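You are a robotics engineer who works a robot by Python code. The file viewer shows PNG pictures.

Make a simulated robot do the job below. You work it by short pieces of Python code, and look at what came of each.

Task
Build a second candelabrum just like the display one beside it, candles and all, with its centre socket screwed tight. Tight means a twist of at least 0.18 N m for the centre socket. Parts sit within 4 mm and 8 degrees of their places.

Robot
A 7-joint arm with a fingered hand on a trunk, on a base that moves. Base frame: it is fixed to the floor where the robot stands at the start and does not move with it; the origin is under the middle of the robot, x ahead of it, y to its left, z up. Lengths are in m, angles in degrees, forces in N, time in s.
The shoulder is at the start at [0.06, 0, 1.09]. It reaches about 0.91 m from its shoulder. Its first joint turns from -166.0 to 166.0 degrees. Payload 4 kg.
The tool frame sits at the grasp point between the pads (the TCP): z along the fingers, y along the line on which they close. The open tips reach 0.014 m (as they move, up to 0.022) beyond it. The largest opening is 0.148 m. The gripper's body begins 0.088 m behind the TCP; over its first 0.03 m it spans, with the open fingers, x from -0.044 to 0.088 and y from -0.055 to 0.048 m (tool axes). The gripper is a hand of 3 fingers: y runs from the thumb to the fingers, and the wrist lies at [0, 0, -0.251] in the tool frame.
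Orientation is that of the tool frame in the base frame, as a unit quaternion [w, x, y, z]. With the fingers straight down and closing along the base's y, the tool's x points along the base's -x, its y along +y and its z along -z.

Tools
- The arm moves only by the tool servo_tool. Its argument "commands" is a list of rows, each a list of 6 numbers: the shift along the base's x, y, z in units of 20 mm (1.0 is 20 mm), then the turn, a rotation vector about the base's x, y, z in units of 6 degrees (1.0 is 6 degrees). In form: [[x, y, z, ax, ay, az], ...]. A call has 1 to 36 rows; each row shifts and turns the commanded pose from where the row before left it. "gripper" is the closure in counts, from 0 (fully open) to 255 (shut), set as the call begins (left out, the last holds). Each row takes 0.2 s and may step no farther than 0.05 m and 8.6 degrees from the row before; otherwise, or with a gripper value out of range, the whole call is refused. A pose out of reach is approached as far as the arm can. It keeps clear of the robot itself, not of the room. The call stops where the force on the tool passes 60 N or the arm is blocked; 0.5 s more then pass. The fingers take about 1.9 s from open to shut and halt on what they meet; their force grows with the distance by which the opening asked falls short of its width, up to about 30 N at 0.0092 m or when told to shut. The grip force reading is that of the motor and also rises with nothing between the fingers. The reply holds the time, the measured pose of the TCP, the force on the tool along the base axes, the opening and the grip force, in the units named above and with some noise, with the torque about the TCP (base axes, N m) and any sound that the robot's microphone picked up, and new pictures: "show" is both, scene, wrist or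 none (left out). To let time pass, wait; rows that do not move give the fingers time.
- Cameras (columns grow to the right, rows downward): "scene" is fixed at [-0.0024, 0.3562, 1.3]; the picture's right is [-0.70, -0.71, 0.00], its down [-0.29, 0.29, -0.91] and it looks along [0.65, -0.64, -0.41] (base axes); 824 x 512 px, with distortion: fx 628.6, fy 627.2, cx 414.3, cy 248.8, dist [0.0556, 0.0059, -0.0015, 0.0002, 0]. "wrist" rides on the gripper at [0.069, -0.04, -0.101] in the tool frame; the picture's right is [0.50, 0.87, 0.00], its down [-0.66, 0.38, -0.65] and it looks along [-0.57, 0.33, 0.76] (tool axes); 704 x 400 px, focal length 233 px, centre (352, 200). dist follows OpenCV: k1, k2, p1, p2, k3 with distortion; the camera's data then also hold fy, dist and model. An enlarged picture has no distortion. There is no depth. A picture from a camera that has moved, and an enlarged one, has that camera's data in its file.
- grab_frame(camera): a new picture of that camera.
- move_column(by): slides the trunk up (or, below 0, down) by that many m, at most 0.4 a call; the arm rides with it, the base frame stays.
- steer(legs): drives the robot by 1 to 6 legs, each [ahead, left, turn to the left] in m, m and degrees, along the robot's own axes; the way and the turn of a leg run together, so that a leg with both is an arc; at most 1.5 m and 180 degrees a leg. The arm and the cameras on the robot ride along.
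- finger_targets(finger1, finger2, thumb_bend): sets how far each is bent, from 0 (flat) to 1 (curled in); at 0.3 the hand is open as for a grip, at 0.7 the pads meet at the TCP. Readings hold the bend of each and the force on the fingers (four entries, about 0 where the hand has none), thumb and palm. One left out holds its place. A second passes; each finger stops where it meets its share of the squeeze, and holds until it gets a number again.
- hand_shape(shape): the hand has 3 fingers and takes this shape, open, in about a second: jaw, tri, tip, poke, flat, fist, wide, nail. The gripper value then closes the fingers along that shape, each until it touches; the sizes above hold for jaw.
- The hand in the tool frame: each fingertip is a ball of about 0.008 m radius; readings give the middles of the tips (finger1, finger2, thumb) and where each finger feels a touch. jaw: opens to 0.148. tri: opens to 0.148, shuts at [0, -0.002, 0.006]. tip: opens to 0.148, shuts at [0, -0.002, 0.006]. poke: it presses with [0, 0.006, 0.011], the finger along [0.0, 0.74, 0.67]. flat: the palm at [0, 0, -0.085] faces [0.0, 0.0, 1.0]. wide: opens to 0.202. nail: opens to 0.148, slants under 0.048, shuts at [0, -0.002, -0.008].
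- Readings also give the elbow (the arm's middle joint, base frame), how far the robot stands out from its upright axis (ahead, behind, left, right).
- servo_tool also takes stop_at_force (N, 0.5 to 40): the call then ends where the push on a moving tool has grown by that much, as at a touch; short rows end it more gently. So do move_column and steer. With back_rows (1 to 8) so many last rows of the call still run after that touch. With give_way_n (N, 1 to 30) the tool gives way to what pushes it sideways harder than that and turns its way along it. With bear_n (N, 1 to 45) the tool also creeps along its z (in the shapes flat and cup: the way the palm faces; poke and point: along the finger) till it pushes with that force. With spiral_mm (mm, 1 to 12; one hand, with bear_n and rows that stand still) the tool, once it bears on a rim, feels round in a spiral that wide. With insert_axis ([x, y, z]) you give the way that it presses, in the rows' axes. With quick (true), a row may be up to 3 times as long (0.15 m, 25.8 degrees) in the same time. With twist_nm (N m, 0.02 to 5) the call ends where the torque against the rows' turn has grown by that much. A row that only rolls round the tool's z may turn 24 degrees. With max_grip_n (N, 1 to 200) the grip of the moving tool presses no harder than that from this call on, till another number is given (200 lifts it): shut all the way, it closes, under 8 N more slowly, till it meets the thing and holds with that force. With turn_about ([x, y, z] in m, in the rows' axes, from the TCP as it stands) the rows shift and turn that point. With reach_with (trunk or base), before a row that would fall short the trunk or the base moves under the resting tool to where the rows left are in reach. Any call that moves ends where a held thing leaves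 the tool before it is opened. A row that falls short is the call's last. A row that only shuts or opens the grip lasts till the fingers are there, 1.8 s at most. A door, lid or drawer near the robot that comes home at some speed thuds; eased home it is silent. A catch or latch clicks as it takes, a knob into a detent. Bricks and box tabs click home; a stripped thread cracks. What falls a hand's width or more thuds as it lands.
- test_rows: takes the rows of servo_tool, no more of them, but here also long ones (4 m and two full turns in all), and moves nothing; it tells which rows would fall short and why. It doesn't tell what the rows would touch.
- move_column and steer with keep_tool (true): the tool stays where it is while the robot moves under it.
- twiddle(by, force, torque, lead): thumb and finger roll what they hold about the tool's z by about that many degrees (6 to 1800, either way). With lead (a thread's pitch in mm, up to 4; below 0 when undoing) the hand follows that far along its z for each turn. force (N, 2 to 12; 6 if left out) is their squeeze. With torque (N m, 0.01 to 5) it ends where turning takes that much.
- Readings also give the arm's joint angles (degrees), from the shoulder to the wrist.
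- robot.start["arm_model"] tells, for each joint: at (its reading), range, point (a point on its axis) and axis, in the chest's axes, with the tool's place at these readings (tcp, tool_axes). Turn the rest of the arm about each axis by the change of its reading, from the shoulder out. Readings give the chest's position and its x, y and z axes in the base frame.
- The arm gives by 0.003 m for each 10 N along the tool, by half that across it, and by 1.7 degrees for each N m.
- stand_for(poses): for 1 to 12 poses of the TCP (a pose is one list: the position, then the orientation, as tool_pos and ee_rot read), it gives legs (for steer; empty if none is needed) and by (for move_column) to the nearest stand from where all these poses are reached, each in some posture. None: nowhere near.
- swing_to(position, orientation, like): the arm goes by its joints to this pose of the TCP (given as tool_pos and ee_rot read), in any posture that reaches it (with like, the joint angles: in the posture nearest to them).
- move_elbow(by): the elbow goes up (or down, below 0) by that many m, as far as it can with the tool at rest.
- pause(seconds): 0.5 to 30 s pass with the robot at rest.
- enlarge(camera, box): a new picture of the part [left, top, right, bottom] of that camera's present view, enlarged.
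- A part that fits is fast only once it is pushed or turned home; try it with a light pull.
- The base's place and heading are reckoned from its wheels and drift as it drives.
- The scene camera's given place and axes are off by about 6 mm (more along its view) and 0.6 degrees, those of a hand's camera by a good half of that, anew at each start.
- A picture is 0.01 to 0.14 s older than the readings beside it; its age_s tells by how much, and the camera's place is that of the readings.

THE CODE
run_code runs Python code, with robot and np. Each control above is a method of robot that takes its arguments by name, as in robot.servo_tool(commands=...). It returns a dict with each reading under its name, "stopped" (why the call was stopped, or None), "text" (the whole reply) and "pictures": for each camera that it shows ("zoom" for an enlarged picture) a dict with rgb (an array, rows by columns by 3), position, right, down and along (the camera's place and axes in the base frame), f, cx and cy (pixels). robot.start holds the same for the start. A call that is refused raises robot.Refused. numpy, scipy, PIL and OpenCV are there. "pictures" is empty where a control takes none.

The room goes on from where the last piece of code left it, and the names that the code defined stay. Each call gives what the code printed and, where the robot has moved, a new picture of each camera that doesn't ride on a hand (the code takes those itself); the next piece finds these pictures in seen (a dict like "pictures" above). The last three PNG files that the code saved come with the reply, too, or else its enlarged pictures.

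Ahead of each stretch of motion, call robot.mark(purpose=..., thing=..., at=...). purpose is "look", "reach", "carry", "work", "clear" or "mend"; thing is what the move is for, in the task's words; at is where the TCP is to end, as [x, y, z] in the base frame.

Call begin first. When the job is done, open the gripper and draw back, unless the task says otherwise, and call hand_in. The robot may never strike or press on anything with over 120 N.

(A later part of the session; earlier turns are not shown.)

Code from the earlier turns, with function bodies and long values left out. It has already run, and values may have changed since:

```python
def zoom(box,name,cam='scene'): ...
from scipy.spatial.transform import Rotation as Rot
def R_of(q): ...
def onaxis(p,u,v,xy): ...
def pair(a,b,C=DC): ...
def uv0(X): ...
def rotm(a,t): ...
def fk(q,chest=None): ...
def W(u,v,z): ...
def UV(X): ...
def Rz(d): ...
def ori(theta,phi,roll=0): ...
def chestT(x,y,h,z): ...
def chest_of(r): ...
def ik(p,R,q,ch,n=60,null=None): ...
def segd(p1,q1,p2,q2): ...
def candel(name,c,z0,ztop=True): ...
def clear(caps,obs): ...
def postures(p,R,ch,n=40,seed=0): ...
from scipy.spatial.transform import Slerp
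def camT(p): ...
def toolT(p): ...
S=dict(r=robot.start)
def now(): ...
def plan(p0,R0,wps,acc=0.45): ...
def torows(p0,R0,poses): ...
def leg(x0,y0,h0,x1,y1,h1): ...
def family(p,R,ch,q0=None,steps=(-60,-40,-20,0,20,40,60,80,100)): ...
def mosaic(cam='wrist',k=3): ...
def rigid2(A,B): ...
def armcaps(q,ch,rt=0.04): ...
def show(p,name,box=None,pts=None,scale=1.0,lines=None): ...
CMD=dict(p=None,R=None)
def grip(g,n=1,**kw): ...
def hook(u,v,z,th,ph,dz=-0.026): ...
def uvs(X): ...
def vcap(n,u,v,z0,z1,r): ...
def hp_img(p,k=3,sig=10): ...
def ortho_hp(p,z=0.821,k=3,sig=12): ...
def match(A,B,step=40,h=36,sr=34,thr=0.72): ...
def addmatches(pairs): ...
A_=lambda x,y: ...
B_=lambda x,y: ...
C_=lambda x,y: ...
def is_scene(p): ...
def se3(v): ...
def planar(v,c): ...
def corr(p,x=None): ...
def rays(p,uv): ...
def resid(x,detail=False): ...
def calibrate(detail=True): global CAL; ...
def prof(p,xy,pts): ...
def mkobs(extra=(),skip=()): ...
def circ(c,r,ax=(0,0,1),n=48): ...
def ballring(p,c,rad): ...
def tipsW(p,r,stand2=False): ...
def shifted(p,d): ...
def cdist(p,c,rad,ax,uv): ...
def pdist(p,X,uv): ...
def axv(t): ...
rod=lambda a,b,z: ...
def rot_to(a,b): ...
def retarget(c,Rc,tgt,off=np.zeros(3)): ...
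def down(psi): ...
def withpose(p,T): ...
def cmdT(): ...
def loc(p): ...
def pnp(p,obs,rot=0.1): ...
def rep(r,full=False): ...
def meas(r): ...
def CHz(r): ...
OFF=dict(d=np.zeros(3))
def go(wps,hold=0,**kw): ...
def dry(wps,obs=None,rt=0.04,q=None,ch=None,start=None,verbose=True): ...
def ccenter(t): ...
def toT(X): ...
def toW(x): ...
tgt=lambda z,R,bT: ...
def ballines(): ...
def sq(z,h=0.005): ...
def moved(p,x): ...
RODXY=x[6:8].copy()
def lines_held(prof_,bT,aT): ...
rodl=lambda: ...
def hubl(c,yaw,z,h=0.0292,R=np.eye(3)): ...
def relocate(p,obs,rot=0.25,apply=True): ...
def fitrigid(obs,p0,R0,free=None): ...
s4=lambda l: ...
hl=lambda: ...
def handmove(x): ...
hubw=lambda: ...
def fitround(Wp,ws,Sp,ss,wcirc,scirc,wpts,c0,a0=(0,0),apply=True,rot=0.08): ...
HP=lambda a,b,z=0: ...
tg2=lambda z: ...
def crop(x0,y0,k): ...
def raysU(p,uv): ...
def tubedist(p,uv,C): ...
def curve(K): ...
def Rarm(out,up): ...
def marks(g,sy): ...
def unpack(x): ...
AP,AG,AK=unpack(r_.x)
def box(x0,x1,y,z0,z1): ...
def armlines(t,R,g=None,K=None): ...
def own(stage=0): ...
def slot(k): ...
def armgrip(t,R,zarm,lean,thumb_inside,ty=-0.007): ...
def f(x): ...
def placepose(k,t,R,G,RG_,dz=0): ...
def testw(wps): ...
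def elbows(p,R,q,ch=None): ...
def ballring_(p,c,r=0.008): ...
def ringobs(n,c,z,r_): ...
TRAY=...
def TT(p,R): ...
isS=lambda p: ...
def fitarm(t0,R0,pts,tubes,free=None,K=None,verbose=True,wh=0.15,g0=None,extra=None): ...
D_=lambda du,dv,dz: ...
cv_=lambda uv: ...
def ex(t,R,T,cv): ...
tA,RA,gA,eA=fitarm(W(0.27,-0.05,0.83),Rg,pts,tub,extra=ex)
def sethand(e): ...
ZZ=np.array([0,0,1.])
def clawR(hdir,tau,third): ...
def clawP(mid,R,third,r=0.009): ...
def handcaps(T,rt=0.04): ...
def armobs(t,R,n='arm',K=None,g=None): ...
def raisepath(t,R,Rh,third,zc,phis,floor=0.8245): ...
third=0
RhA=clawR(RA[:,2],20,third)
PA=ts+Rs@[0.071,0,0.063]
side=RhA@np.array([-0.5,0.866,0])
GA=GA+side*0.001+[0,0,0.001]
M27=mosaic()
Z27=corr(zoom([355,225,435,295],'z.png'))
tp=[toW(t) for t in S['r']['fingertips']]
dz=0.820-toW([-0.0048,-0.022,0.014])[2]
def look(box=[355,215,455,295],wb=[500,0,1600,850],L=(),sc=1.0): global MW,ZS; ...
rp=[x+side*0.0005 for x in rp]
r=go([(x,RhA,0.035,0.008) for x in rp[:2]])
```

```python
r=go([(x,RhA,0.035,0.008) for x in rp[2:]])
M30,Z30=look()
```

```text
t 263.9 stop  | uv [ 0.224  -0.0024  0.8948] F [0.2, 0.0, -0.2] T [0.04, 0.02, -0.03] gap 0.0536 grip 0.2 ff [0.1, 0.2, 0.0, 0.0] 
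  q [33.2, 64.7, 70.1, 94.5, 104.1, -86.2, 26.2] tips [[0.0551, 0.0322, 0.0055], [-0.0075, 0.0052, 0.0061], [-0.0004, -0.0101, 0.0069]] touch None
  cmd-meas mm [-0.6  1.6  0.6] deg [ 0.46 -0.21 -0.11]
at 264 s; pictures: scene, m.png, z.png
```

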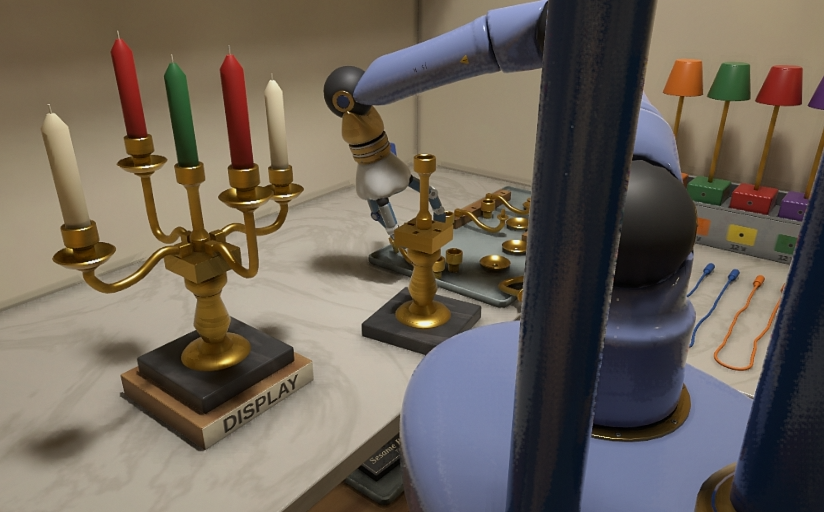

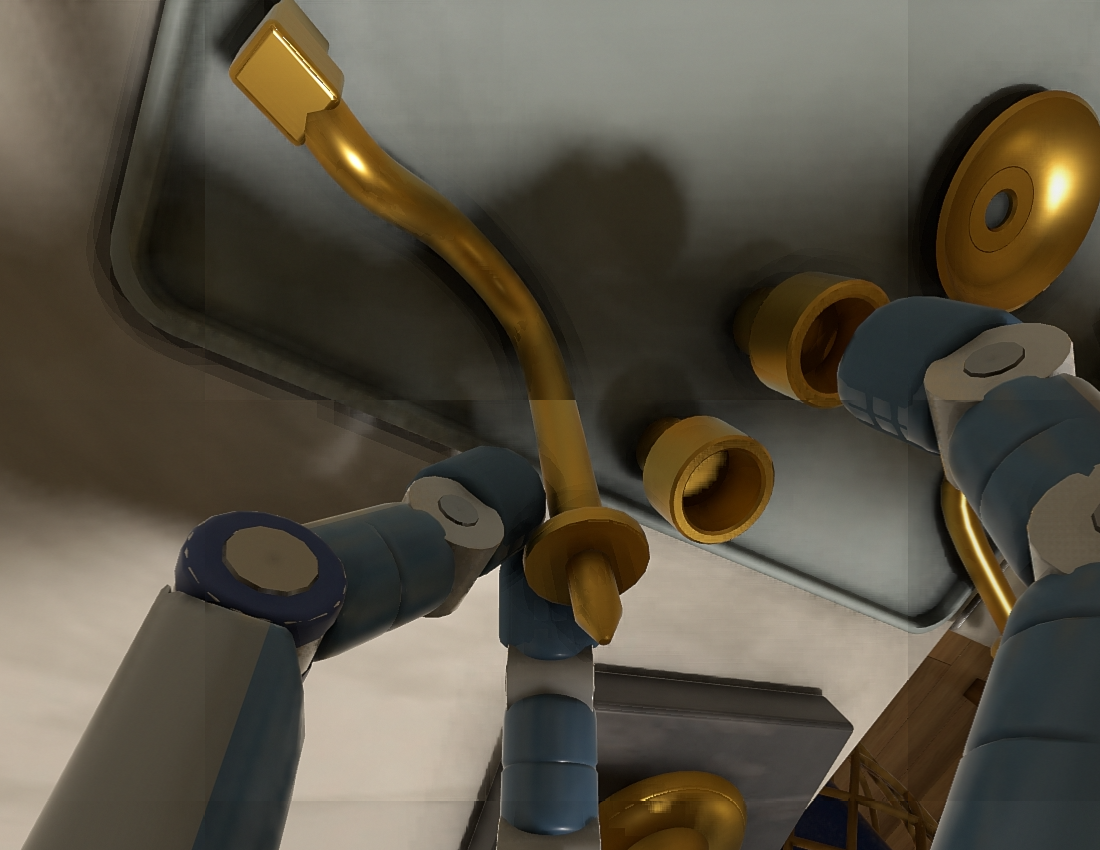

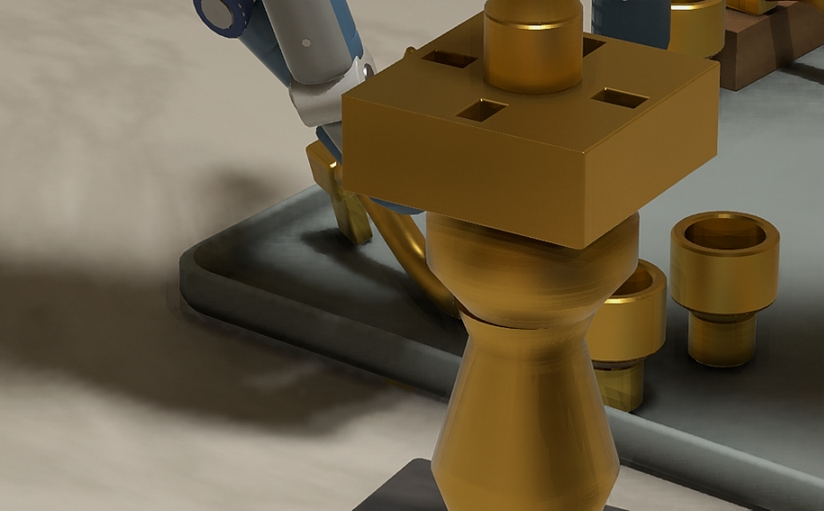

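```python
cv_=lambda uv:np.array(uv,float)+[500,0]
b=AG
pts=[(M30,(0.071,0,0.0864),cv_((604,642))),(M30,(0.071,0,0.0699),cv_((587,557))),(M30,(-b[0],b[1],b[2]),cv_((275,22))),(M30,(-b[0],-b[1],b[2]),cv_((231,72))),(M30,(b[0],b[1],b[2]),cv_((339,101))),(M30,(b[0],-b[1],b[2]),cv_((298,143))),(Z30,(0,0,-0.021),(362,240)),(Z30,(0.071,0,0.0864),(410,48))]
tub=[(M30,cv_([(335,140),(380,190),(440,225),(490,280),(535,345),(556,420),(572,495)])),(Z30,[(385,225),(410,268),(440,300)])]
tipsT=np.array(S['r']['fingertips'])
def ex(t,R,T,cv):
    o=[]
    for i in (1,2):
        x=R.T@(T[:3,:3]@tipsT[i]+T[:3,3]-t); o.append((np.hypot(x[0]-0.071,x[1])-0.0128)*0.5)
    return np.r_[o,cdist(cv(M30),t+R@[0.071,0,0.0699],0.0111,R[:,2],cv_([(523,552),(650,556),(560,600),(622,600)]))]
hd=np.r_[RA[:2,2],0]; hd/=np.linalg.norm(hd); Rg=rotm(np.cross(hd,ZZ),np.radians(68))@np.c_[np.cross(ZZ,hd),ZZ,hd]
t_,R_,g_,e_=fitarm(W(0.27,-0.06,0.845),Rg,pts,tub,extra=ex)
T=handmove(e_); print('arm axes in tool\n',(T[:3,:3].T@R_).round(3)); print('tips in arm',[(R_.T@(T[:3,:3]@x+T[:3,3]-t_)).round(4) for x in tipsT])
show(withpose(M30,T),'m.png',box=[500,0,1600,850],lines=armlines(t_,R_)); show(Z30,'z.png',lines=armlines(t_,R_))
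```

```text
arm [ 0.2854 -0.052   0.845 ] axes(uv)
 [[-0.924 -0.383  0.008]
 [ 0.366 -0.874  0.319]
 [-0.115  0.298  0.948]] 
 hand err [0.5 0.7 0.9] [ 0.34 -0.2  -0.14] g [ 7.   5.  14.   5.   2.6 21.  71.  86.4  4.8 69.9 11.1] 
 res [-0.1 -1.  -0.1  0.9 -0.7 -0.7 -0.4 -0.8  0.6  0.7  0.6  0.9 -0.6  0.4 -0.3  0.3  0.4  0.3  0.4  0.1  0.5  0.2  0.1  0.8  1.   0.5  0.7  0.9  0.4  0.  -0.7
  1. ]
arm axes in tool
 [[-0.399  0.916 -0.029]
 [ 0.903  0.398  0.161]
 [ 0.159  0.038 -0.987]]
tips in arm [array([0.0779, 0.0561, 0.0617]), array([ 0.0786, -0.012 ,  0.0586]), array([ 0.0621, -0.0116,  0.0551])]
at 264 s; pictures: m.png, z.png
```

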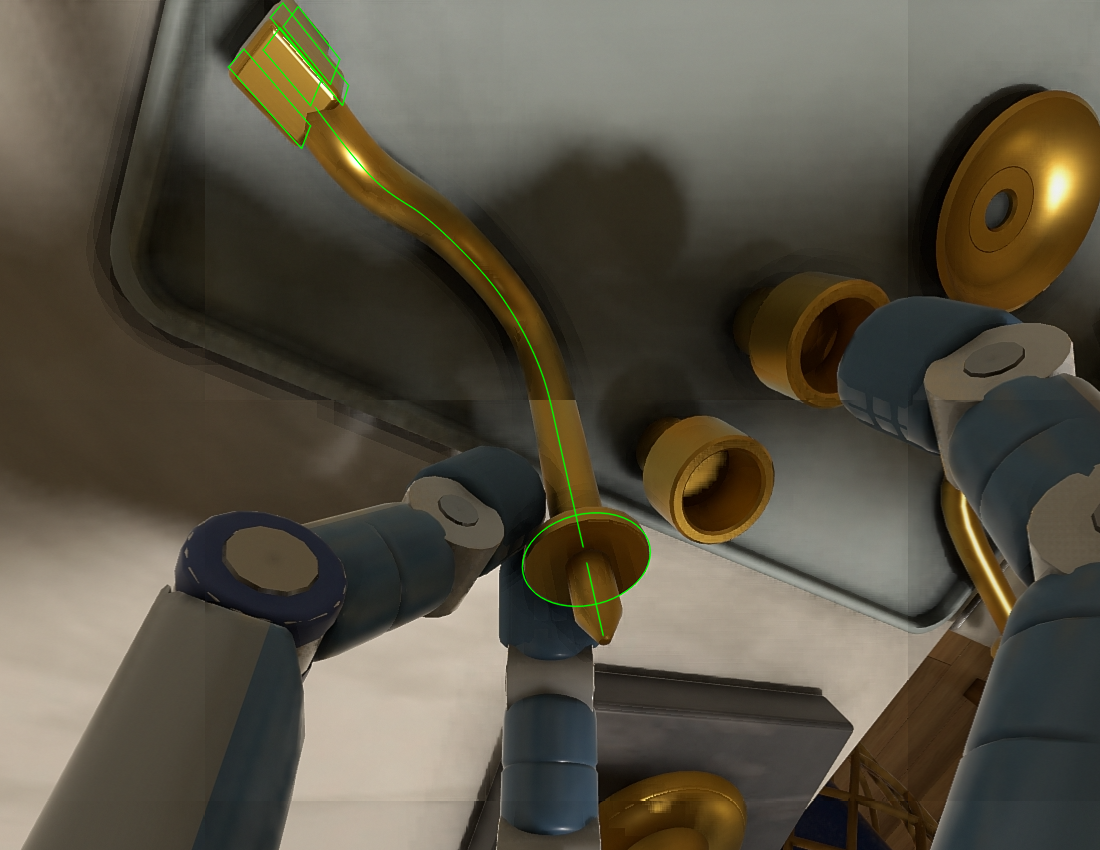

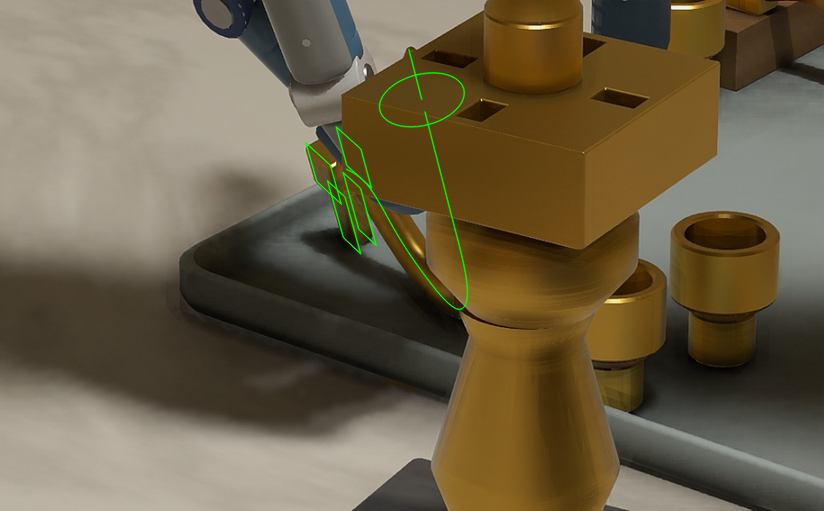

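```python
r=rep(robot.finger_targets(finger1=0.655)); print(r['bend'])
r=rep(robot.pause(seconds=0.5)) if r['bend'][0]<0.63 else r
print(r['bend'])
M31,Z31=look()
```

```text
t 265.1 stop  | uv [ 0.224  -0.0025  0.8947] F [0.01, 0.22, -0.1] T [0.02, -0.03, 0.01] gap 0.0362 grip 0.1 ff [0.1, 0.0, 0.1, 0.0] 
  q [33.1, 64.7, 70.1, 94.4, 104.1, -86.2, 26.3] tips [[0.0404, 0.0231, 0.0084], [-0.0075, 0.0052, 0.0061], [-0.0004, -0.0101, 0.0069]] touch None
[0.49, 0.69, 0.7]
t 265.6 stop  | uv [ 0.224  -0.0025  0.8947] F [0.16, -0.25, -0.03] T [-0.01, 0.01, 0.04] gap 0.0285 grip 0.3 ff [0.1, 0.1, 0.0, 0.0] 
  q [33.1, 64.7, 70.1, 94.4, 104.1, -86.2, 26.3] tips [[0.0326, 0.0186, 0.008], [-0.0075, 0.0052, 0.0061], [-0.0004, -0.0101, 0.0069]] touch None
[0.53, 0.69, 0.7]
at 266 s; pictures: scene, m.png, z.png
```

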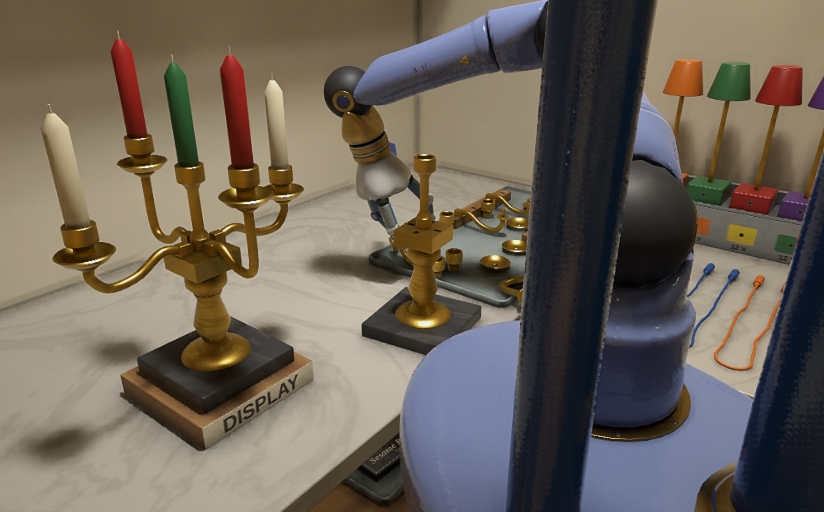

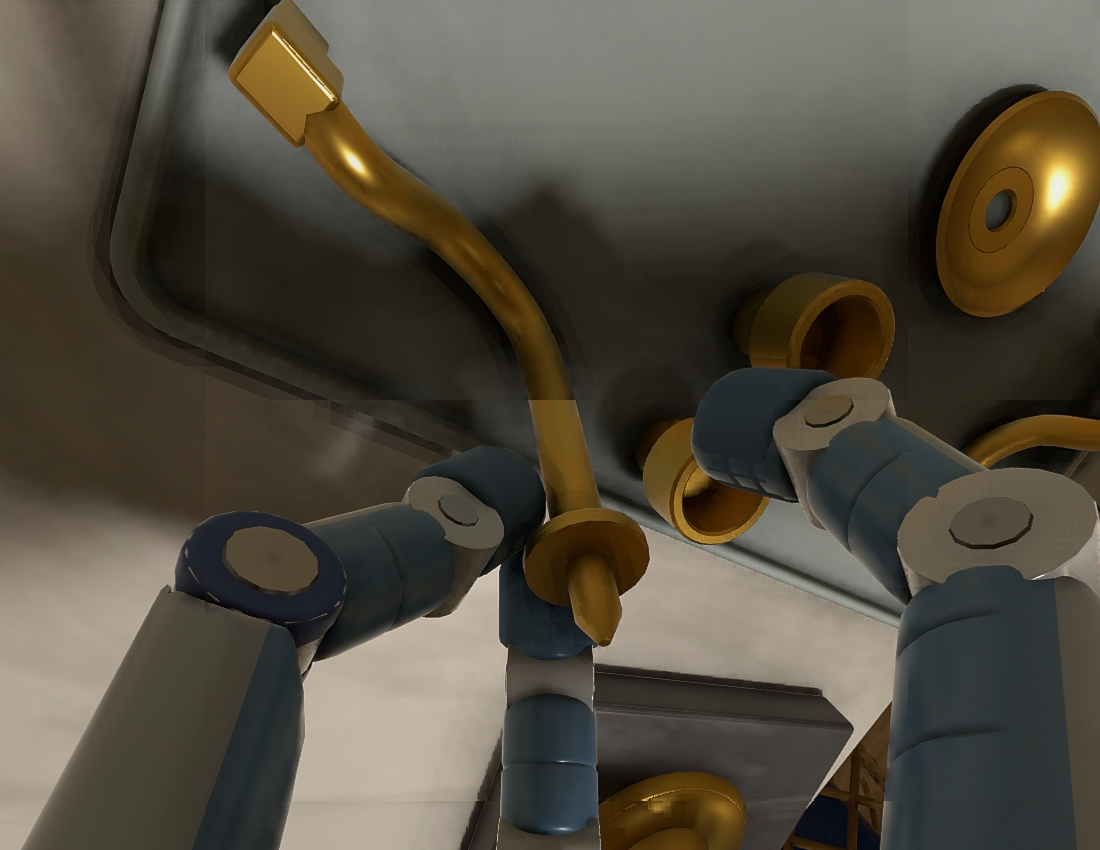

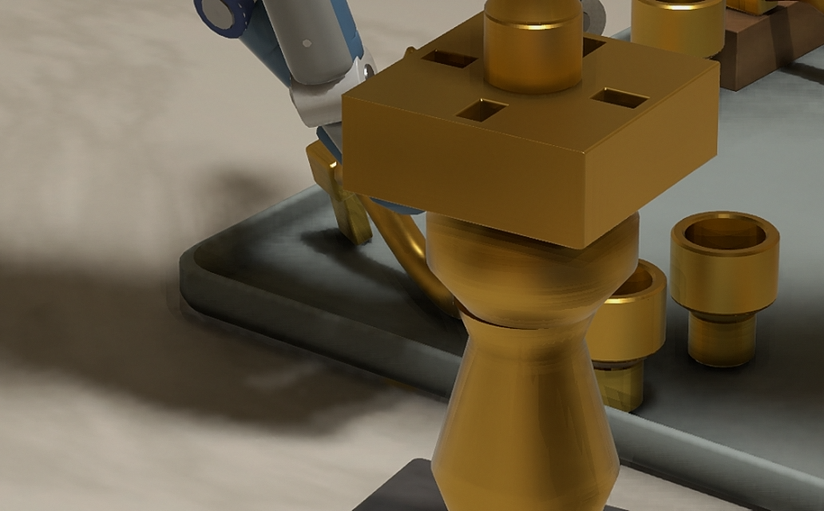

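```python
r=rep(robot.servo_tool(commands=[[0]*6]*5,max_grip_n=11)); print(r['bend'])
if r['bend'][0]>0.63:
    r=grip(255); print(r['bend'])
M31,Z31=look()
```

```text
t 267.1 stop  | uv [ 0.224  -0.0025  0.8947] F [0.06, 0.1, -0.14] T [-0.01, -0.01, 0.01] gap 0.0091 grip 1.0 ff [0.5, 0.6, 0.5, 0.1] 
  q [33.1, 64.7, 70.1, 94.4, 104.1, -86.2, 26.3] tips [[0.0146, 0.009, 0.0067], [-0.0078, 0.0034, 0.0053], [-0.0004, -0.0101, 0.0069]] touch [[0.0104, 0.0045, 0.0062], [-0.0061, 0.0048, -0.0025], [0.0027, -0.0029, 0.0079]]
[0.65, 0.7, 0.7]
t 267.6 stop  | uv [ 0.2241 -0.0025  0.8947] F [-0.06, -0.1, 0.03] T [0.0, -0.03, -0.02] gap 0.0039 grip 7.9 ff [6.9, 6.1, 7.6, 0.0] 
  q [33.1, 64.7, 70.1, 94.4, 104.1, -86.2, 26.3] tips [[0.0139, 0.0089, 0.006], [-0.0055, 0.0031, 0.0049], [0.0009, -0.0074, 0.0063]] touch [[0.0086, 0.0058, 0.0047], [-0.0021, 0.0019, 0.0042], [0.0008, -0.002, 0.0059]]
[0.66, 0.71, 0.7]
at 268 s; pictures: scene, m.png, z.png
```

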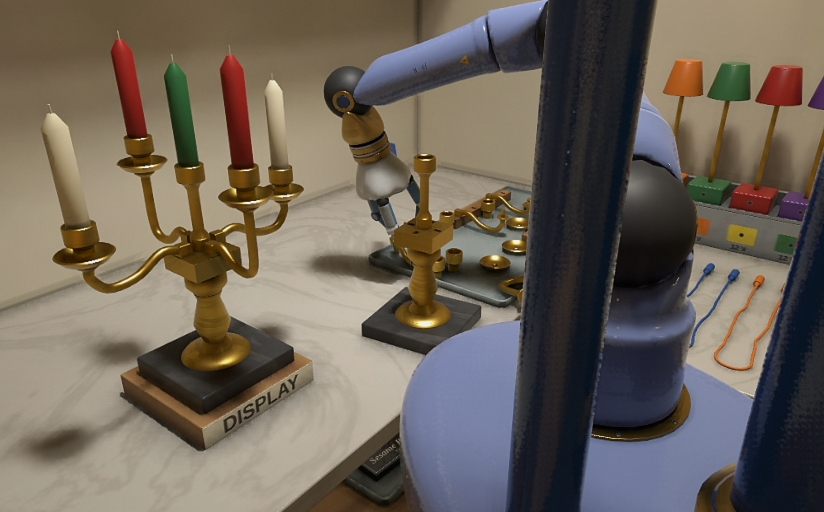

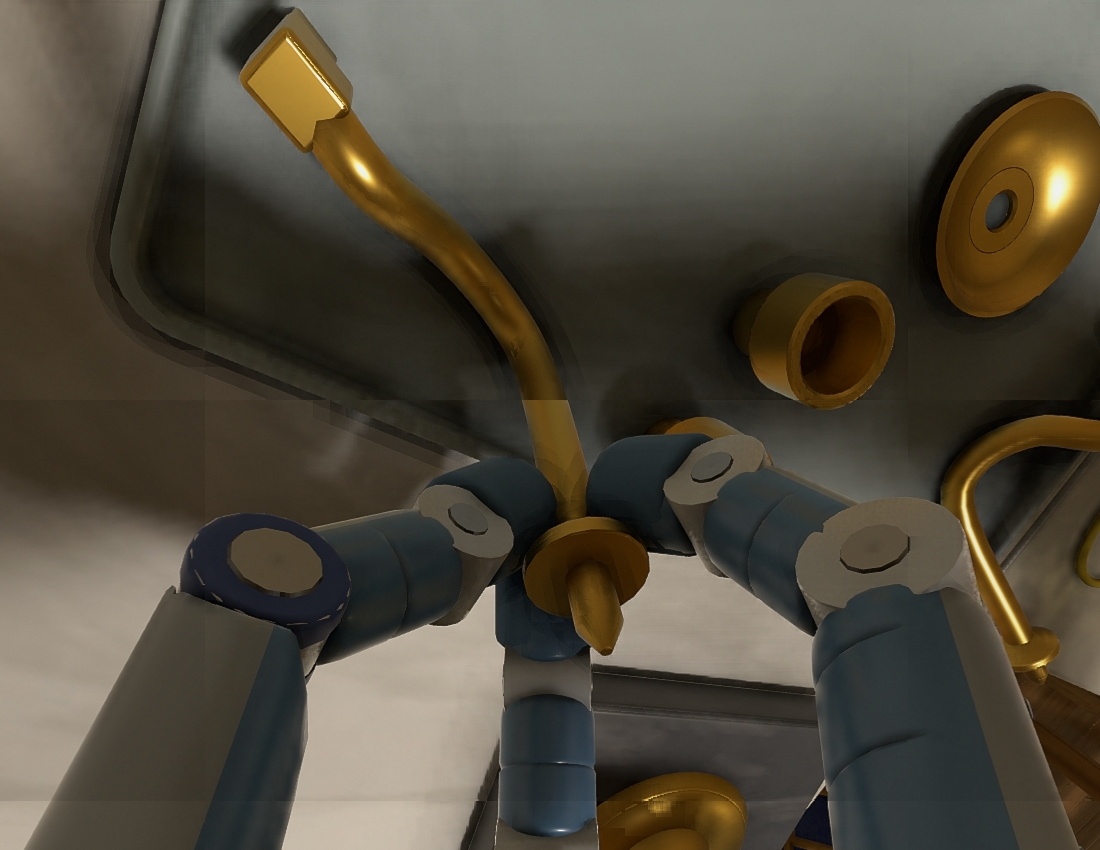

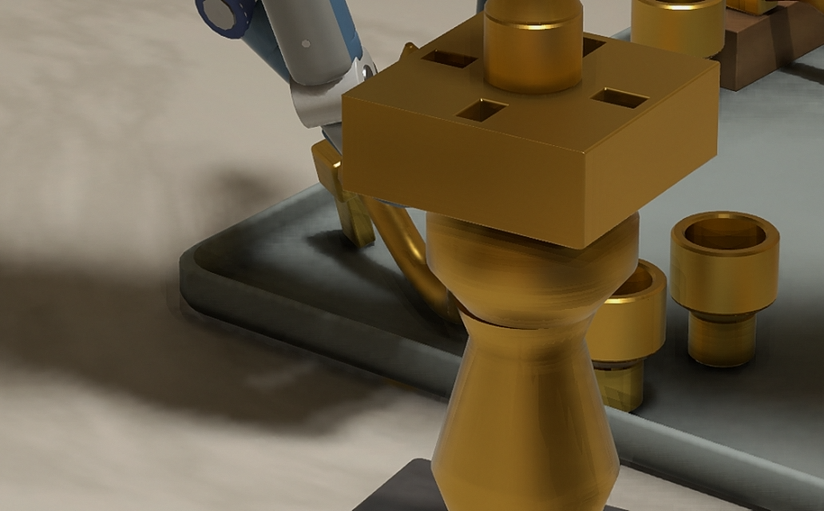

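```python
robot.mark(purpose='carry',thing='first high arm',at=[float(x) for x in PA])
Rv=clawR(RA[:,2],0,third)
p0=CMD['p'].copy()
r=go([(p0+[0,0,0.012],Slerp([0,1],Rot.from_matrix([RhA,Rv]))(0.1).as_matrix(),0.03,0.005),(p0+D_(-0.008,-0.018,0.04),Rv,0.08)],hold=1); print(r['bend'])
M32,Z32=look(box=[350,190,460,290])
```

```text
t 270.1 stop  | uv [ 0.2173 -0.0215  0.9341] F [-0.2, 0.9, -0.8] T [0.03, 0.02, -0.01] gap 0.0027 grip 11.3 ff [11.6, 8.6, 9.7, 0.0] 
  q [49.1, 66.7, 82.2, 94.5, 113.3, -80.7, 13.3] tips [[0.0139, 0.0089, 0.006], [-0.0048, 0.0027, 0.0042], [-0.0007, -0.0063, 0.0065]] touch [[0.0099, 0.0066, 0.0047], [-0.0002, 0.0026, 0.005], [0.0027, -0.0018, 0.0039]]
  cmd-meas mm [-1.6  2.3  0.5] deg [ 0.52 -0.14  0.11]
[0.65, 0.71, 0.7]
at 270 s; pictures: scene, m.png, z.png
```

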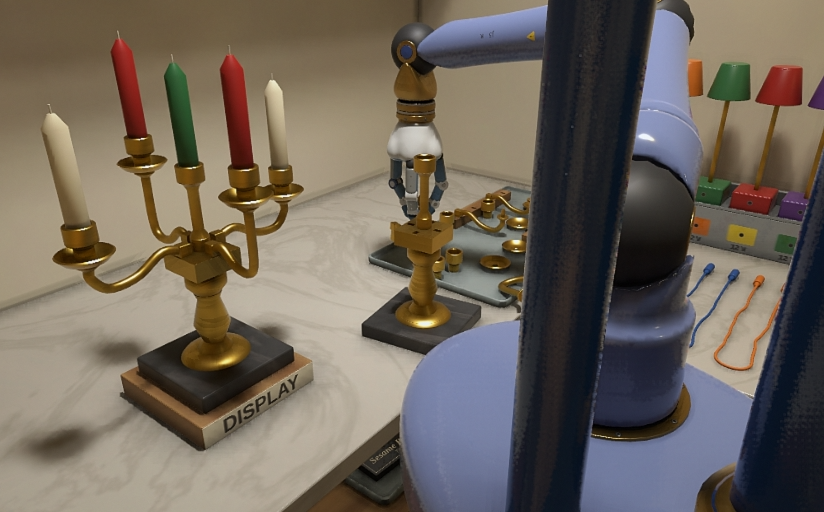

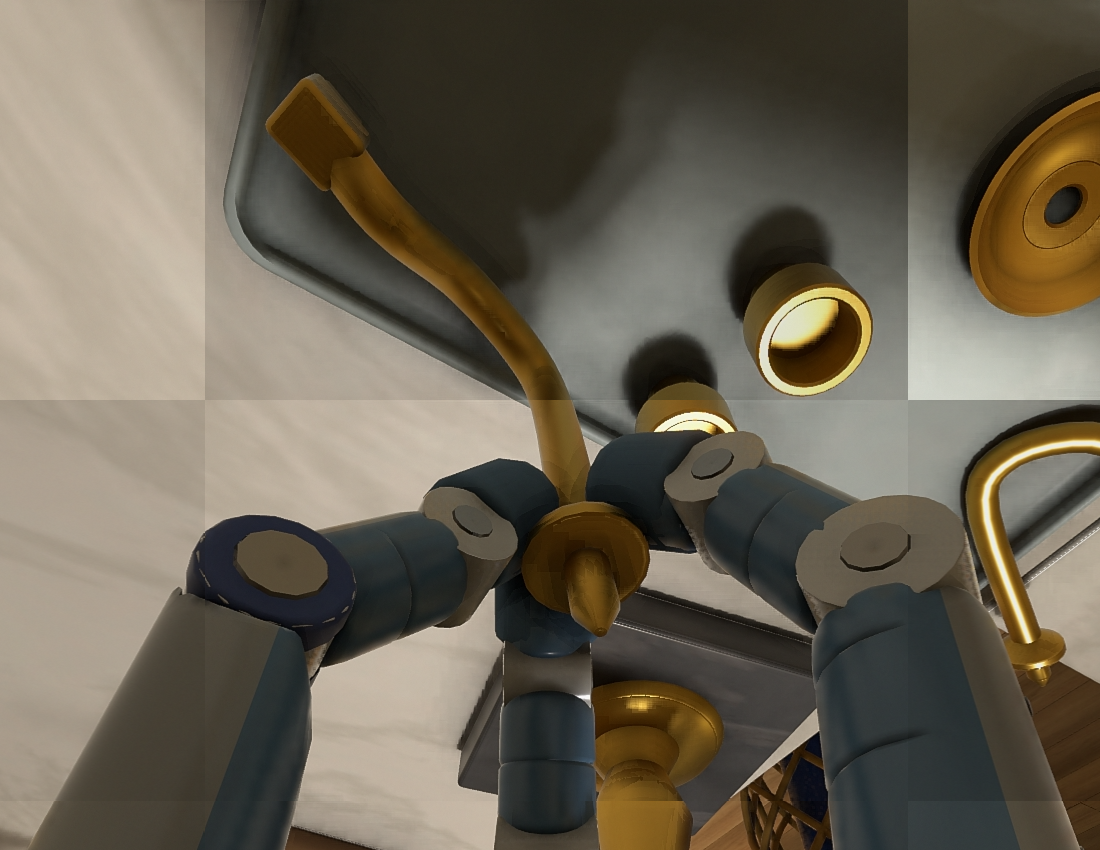

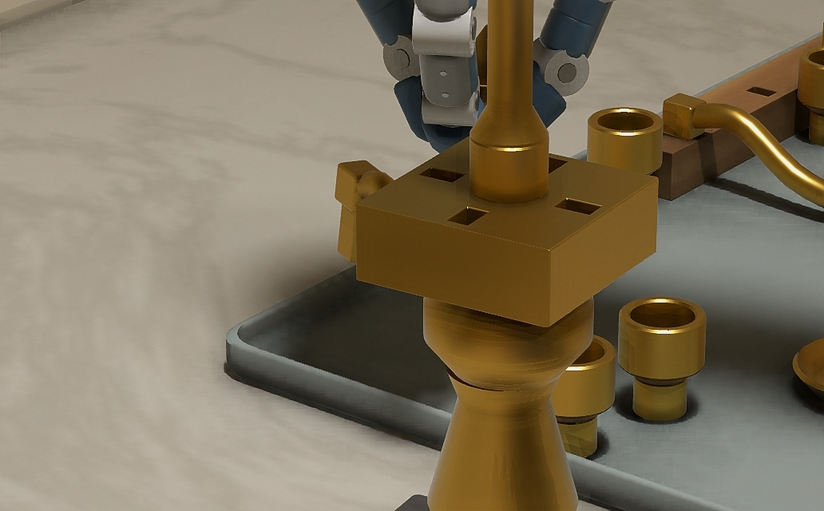

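```python
def tipfit(tipsT,d=0.0098,w=0.3):
    def ex(t,R,T):
        o=[]
        for i in range(3):
            x=R.T@(T[:3,:3]@np.array(tipsT[i])+T[:3,3]-t); o.append((np.hypot(x[0]-AG[6],x[1])-d)*w)
        return np.array(o)
    return ex
cv_=lambda uv:np.array(uv,float)+[500,0]
pts=[(M32,(0.071,0,0.0864),cv_((600,633))),(M32,(-b[0],b[1],b[2]),cv_((304,77))),(M32,(-b[0],-b[1],b[2]),cv_((265,125))),(M32,(b[0],b[1],b[2]),cv_((363,149))),(M32,(b[0],-b[1],b[2]),cv_((325,192))),(Z32,(0,0,-0.021),(349,257)),(Z32,(0,0,0.014),(356,167))]
tub=[(M32,cv_([(355,185),(395,230),(450,275),(500,325),(543,385),(561,440),(570,490)]))]
tf=tipfit(S['r']['fingertips'])
ex=lambda t,R,T,cv:np.r_[tf(t,R,T),cdist(cv(M32),t+R@[0.071,0,0.0699],0.0111,R[:,2],cv_([(523,565),(649,568),(555,607),(626,604)]))]
t_,R_,g_,e_=fitarm(W(0.27,-0.05,0.86),Rz(8.45+160),pts,tub,extra=ex)
def inhand(t,R,e):
    T=handmove(e); RT=T[:3,:3].T@R; tT=T[:3,:3].T@(t-T[:3,3]); print('in tool t',tT.round(4),'axes\n',RT.round(3),'tilt in hand',np.degrees(np.arccos(-RT[2,2])).round(1),'tilt world',np.degrees(np.arccos(R[2,2])).round(1),'tips in arm',[(RT.T@(np.array(x)-tT)).round(4).tolist() for x in S['r']['fingertips']]); return tT,RT
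tT,RT=inhand(t_,R_,e_)
show(withpose(M32,handmove(e_)),'m.png',box=[500,0,1600,850],lines=armlines(t_,R_)); show(Z32,'z.png',lines=armlines(t_,R_))
def handfor(k,tT,RT,dz=0,off=(0,0,0)):
    ts,Rs=slot(k); Rh=Rs@RT.T; return ts+[0,0,dz]+Rs@np.array(off)-Rh@tT,Rh
PA,RPA=handfor(2,tT,RT); print(UV(PA),(Rz(-8.45)@RPA).round(2))
```

```text
arm [ 0.2829 -0.0468  0.8748] axes(uv)
 [[-0.92  -0.385 -0.069]
 [ 0.389 -0.919 -0.059]
 [-0.041 -0.082  0.996]] 
 hand err [2.5 0.7 1.4] [-0.16 -0.09  0.02] g [ 7.   5.  14.   5.   2.6 21.  71.  86.4  4.8 69.9 11.1] 
 res [ 0.1 -0.2 -0.5  0.1 -0.4 -0.7  0.2  0.9  0.2  0.2 -0.2  0.6  0.3 -0.5  0.4  0.4  0.4  0.3  0.1  0.1  0.1  0.1  0.   0.7  0.  -0.1 -0.6  0.4]
in tool t [ 0.0285 -0.0648  0.0609] axes
 [[-0.384  0.921  0.063]
 [ 0.922  0.38   0.068]
 [ 0.039  0.084 -0.996]] tilt in hand 5.3 tilt world 5.2 tips in arm [[0.0715, 0.01, 0.0587], [0.0729, -0.0097, 0.0589], [0.0631, -0.0092, 0.0563]]
[0.0092 0.1132 1.0413] [[ 0.47 -0.88 -0.03]
 [-0.88 -0.47 -0.09]
 [ 0.06  0.07 -1.  ]]
at 270 s; pictures: m.png, z.png
```

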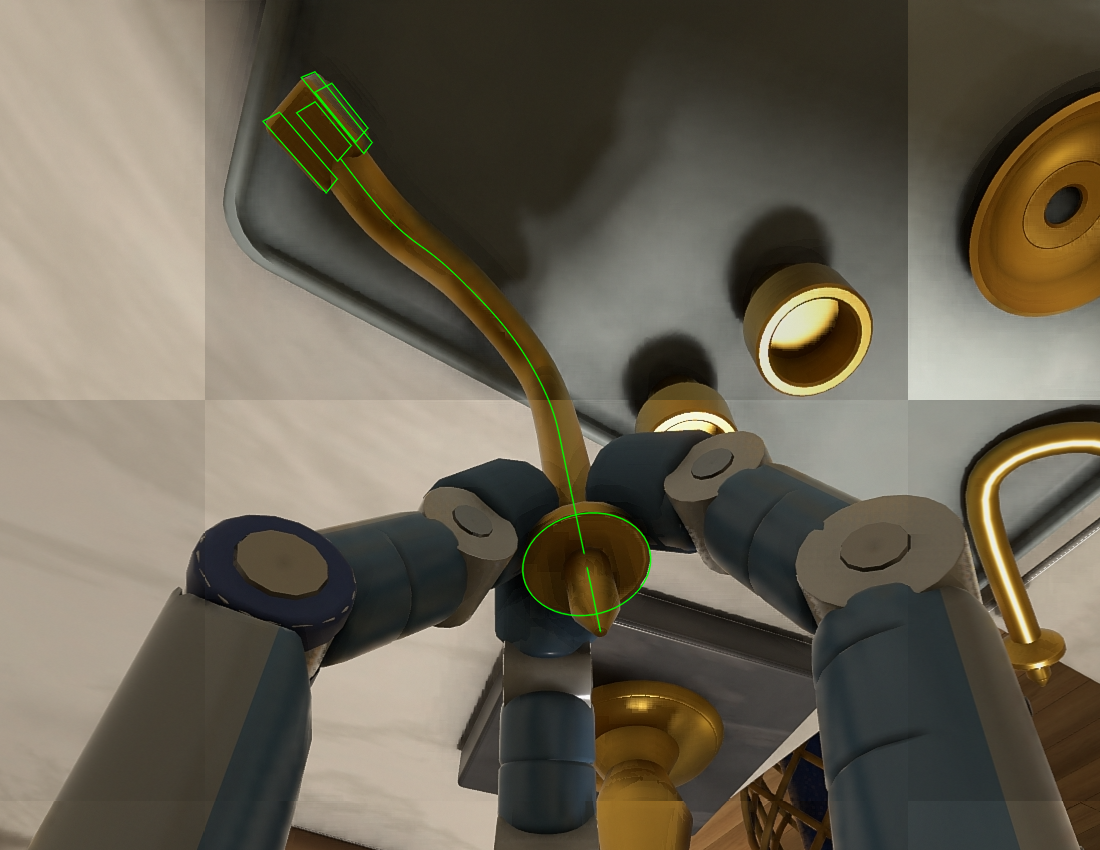

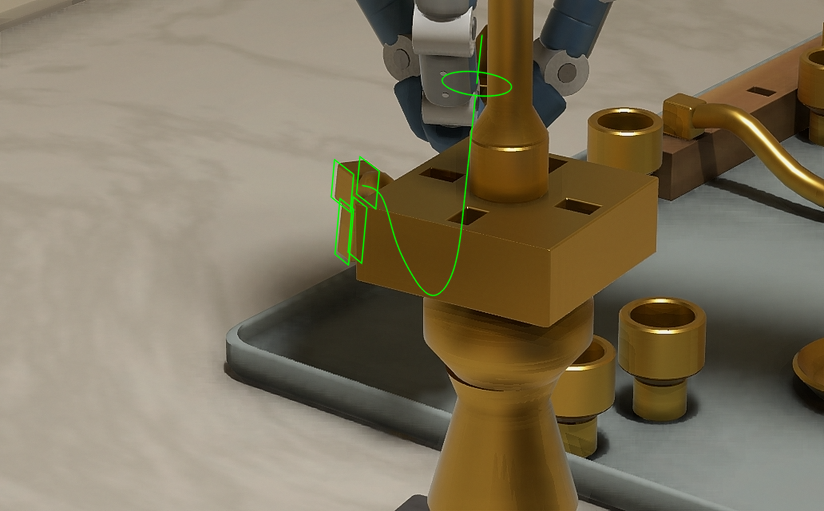

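```python
def heldclear(wps,caps,obs):
    poses=plan(CMD['p'],CMD['R'],wps); print(' held clear',min(clear([(n,R@a+p,R@b_+p,r_) for n,a,b_,r_ in caps],obs) for p,R in poses))
def hubobs():
    c=[HP(i*0.024,j*0.024,-0.005) for i,j in ((1,1),(1,-1),(-1,-1),(-1,1),(1,1))]
    return [('hub',a,b_,0.005) for a,b_ in zip(c[:-1],c[1:])]+[('hub',HP(0,0,-0.02),HP(0,0,-0.0201),0.019),vcap('ccol',*UV(RODXY),0.978,0.995,0.011),vcap('cstem',*UV(RODXY),0.99,1.06,0.0055),vcap('ccup',*UV(RODXY),1.058,1.065,0.0155),vcap('vase',*UV(RODXY),0.85,0.935,0.022)]
ROOM=mkobs(skip=('rod','cs'))+TRAY+hubobs()
HA,RPA=handfor(2,tT,RT,0.029)
Rmid=Slerp([0,1],Rot.from_matrix([CMD['R'],RPA]))
w=[(W(0.16,-0.03,1.0),Rmid(0.3).as_matrix(),0.16,0.05),(W(0.02,0.02,1.074),Rmid(0.9).as_matrix(),0.16,0.05),(HA+D_(-0.012,-0.012,0.003),RPA,0.12,0.012),(HA,RPA,0.05)]
dry(w,obs=ROOM,rt=0.011); heldclear(w,armobs(tT,RT),ROOM)
```

```text
rows 15 ikerr 0.0000 clear 0.042 ('thm', 'ccup') q_end [ 83.  52. 126. 132. 137. -90.   3.] elbow [-0.273 -0.012  1.314] margin [ 78.  53.  20.  15.  27.  21. 159.] maxstep 5.0
 test: every row is in reach
 held clear (np.float64(0.0027), 'armblk', 'ccol')
at 270 s; pictures: scene
```

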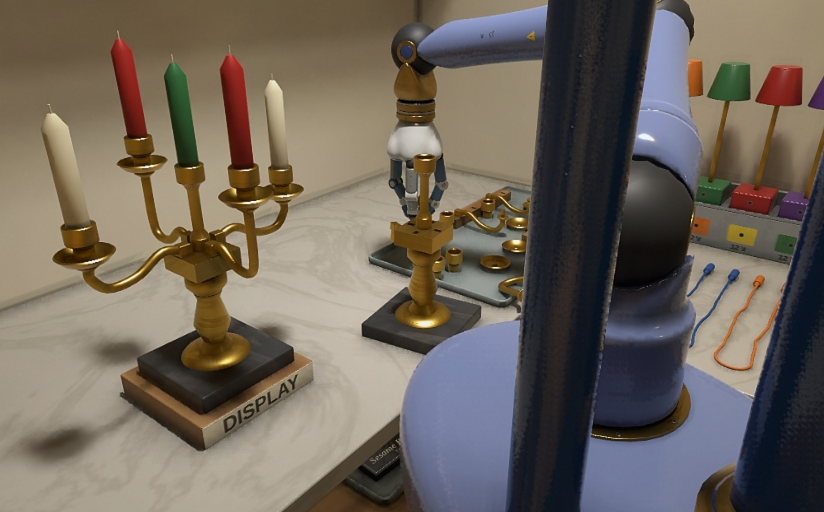

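```python
HA,RPA=handfor(2,tT,RT,0.030,(0.003,0,0))
w=[(W(0.16,-0.03,1.0),Rmid(0.3).as_matrix(),0.16,0.05),(W(0.02,0.02,1.074),Rmid(0.9).as_matrix(),0.16,0.05),(HA+D_(-0.010,-0.012,0.003),RPA,0.12,0.012),(HA,RPA,0.05)]
r=go(w,hold=1)
held=lambda:(toW(tT),CMD['R']@RT)
M33,Z33=look(box=[390,165,500,275],wb=[500,0,1400,750],L=armlines(*held())+hubw(),sc=1.2)
```

```text
t 273.5 stop  | uv [0.0068 0.1115 1.0733] F [0.0, 0.4, -0.5] T [0.03, 0.03, 0.0] gap 0.0024 grip 11.2 ff [13.1, 8.4, 9.3, 0.0] 
  q [82.8, 53.8, 125.8, 131.9, 136.4, -91.3, 3.1] tips [[0.0144, 0.0081, 0.0058], [-0.0039, 0.0027, 0.0051], [-0.0007, -0.0063, 0.0065]] touch [[0.0102, 0.0047, 0.0044], [0.0008, 0.0021, 0.0054], [0.0022, -0.0029, 0.0036]]
  cmd-meas mm [-1.7  1.6 -0.7] deg [0.63 0.21 0.18]
at 273 s; pictures: scene, m.png, z.png
```

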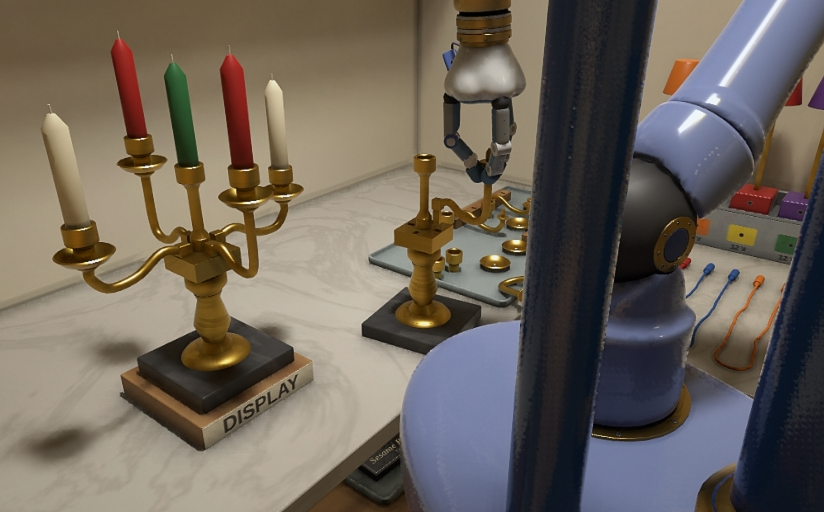

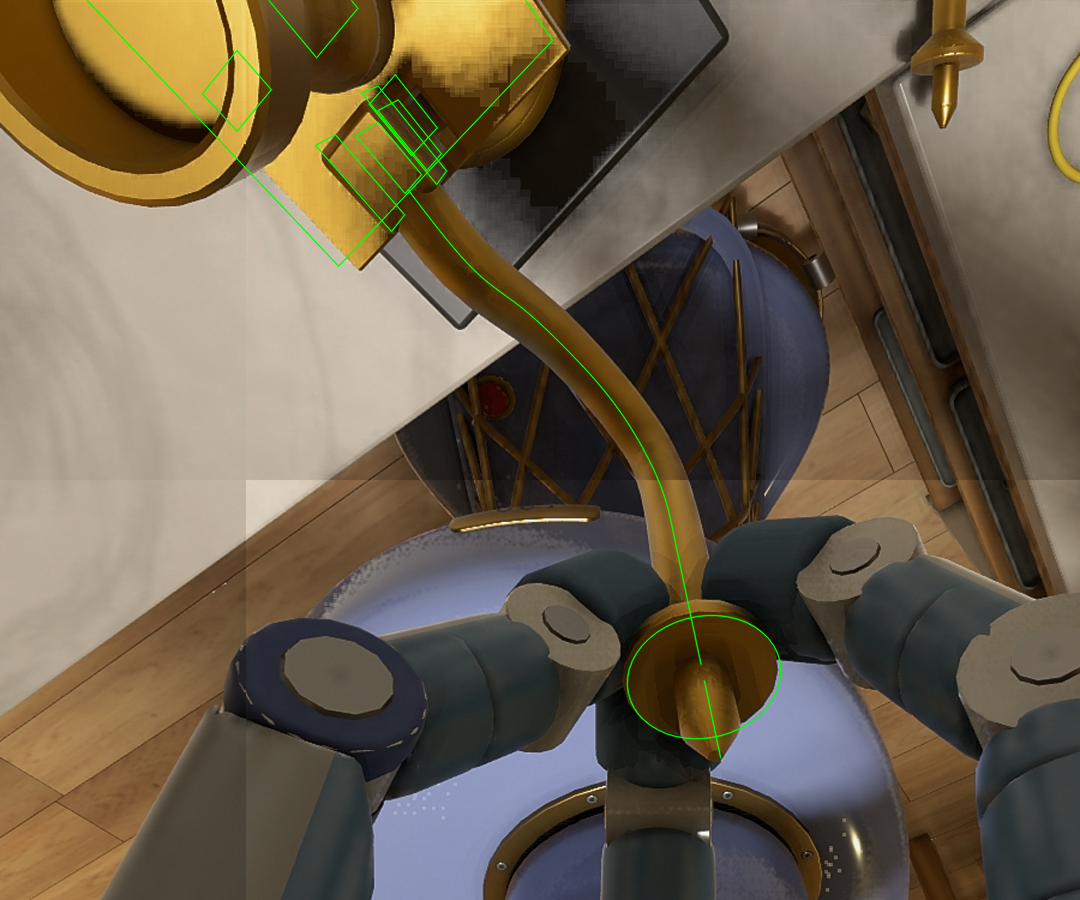

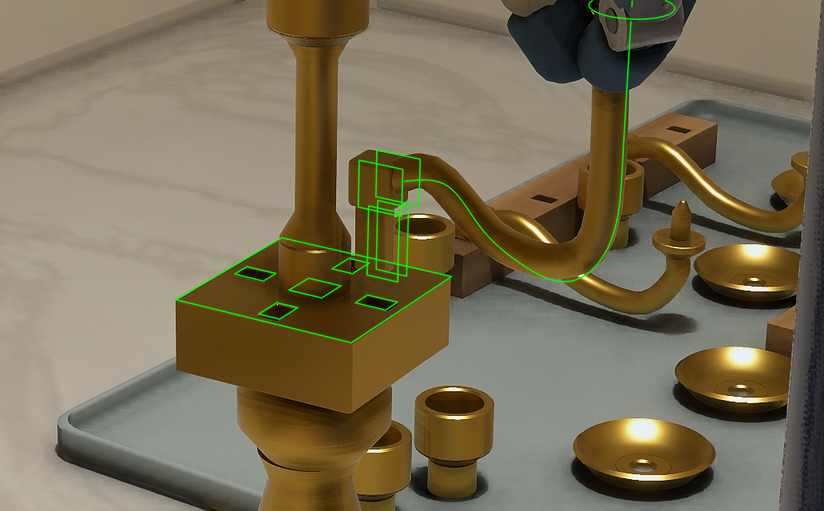

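```python
Wz=zoom([225,0,345,90],'a.png','wrist'); Sz=corr(zoom([408,192,468,240],'b.png')); show(Wz,'a.png',scale=1.5)
Sz2=corr(zoom([450,140,520,230],'c.png'))
```

```text
at 273 s; pictures: b.png, a.png, c.png
```

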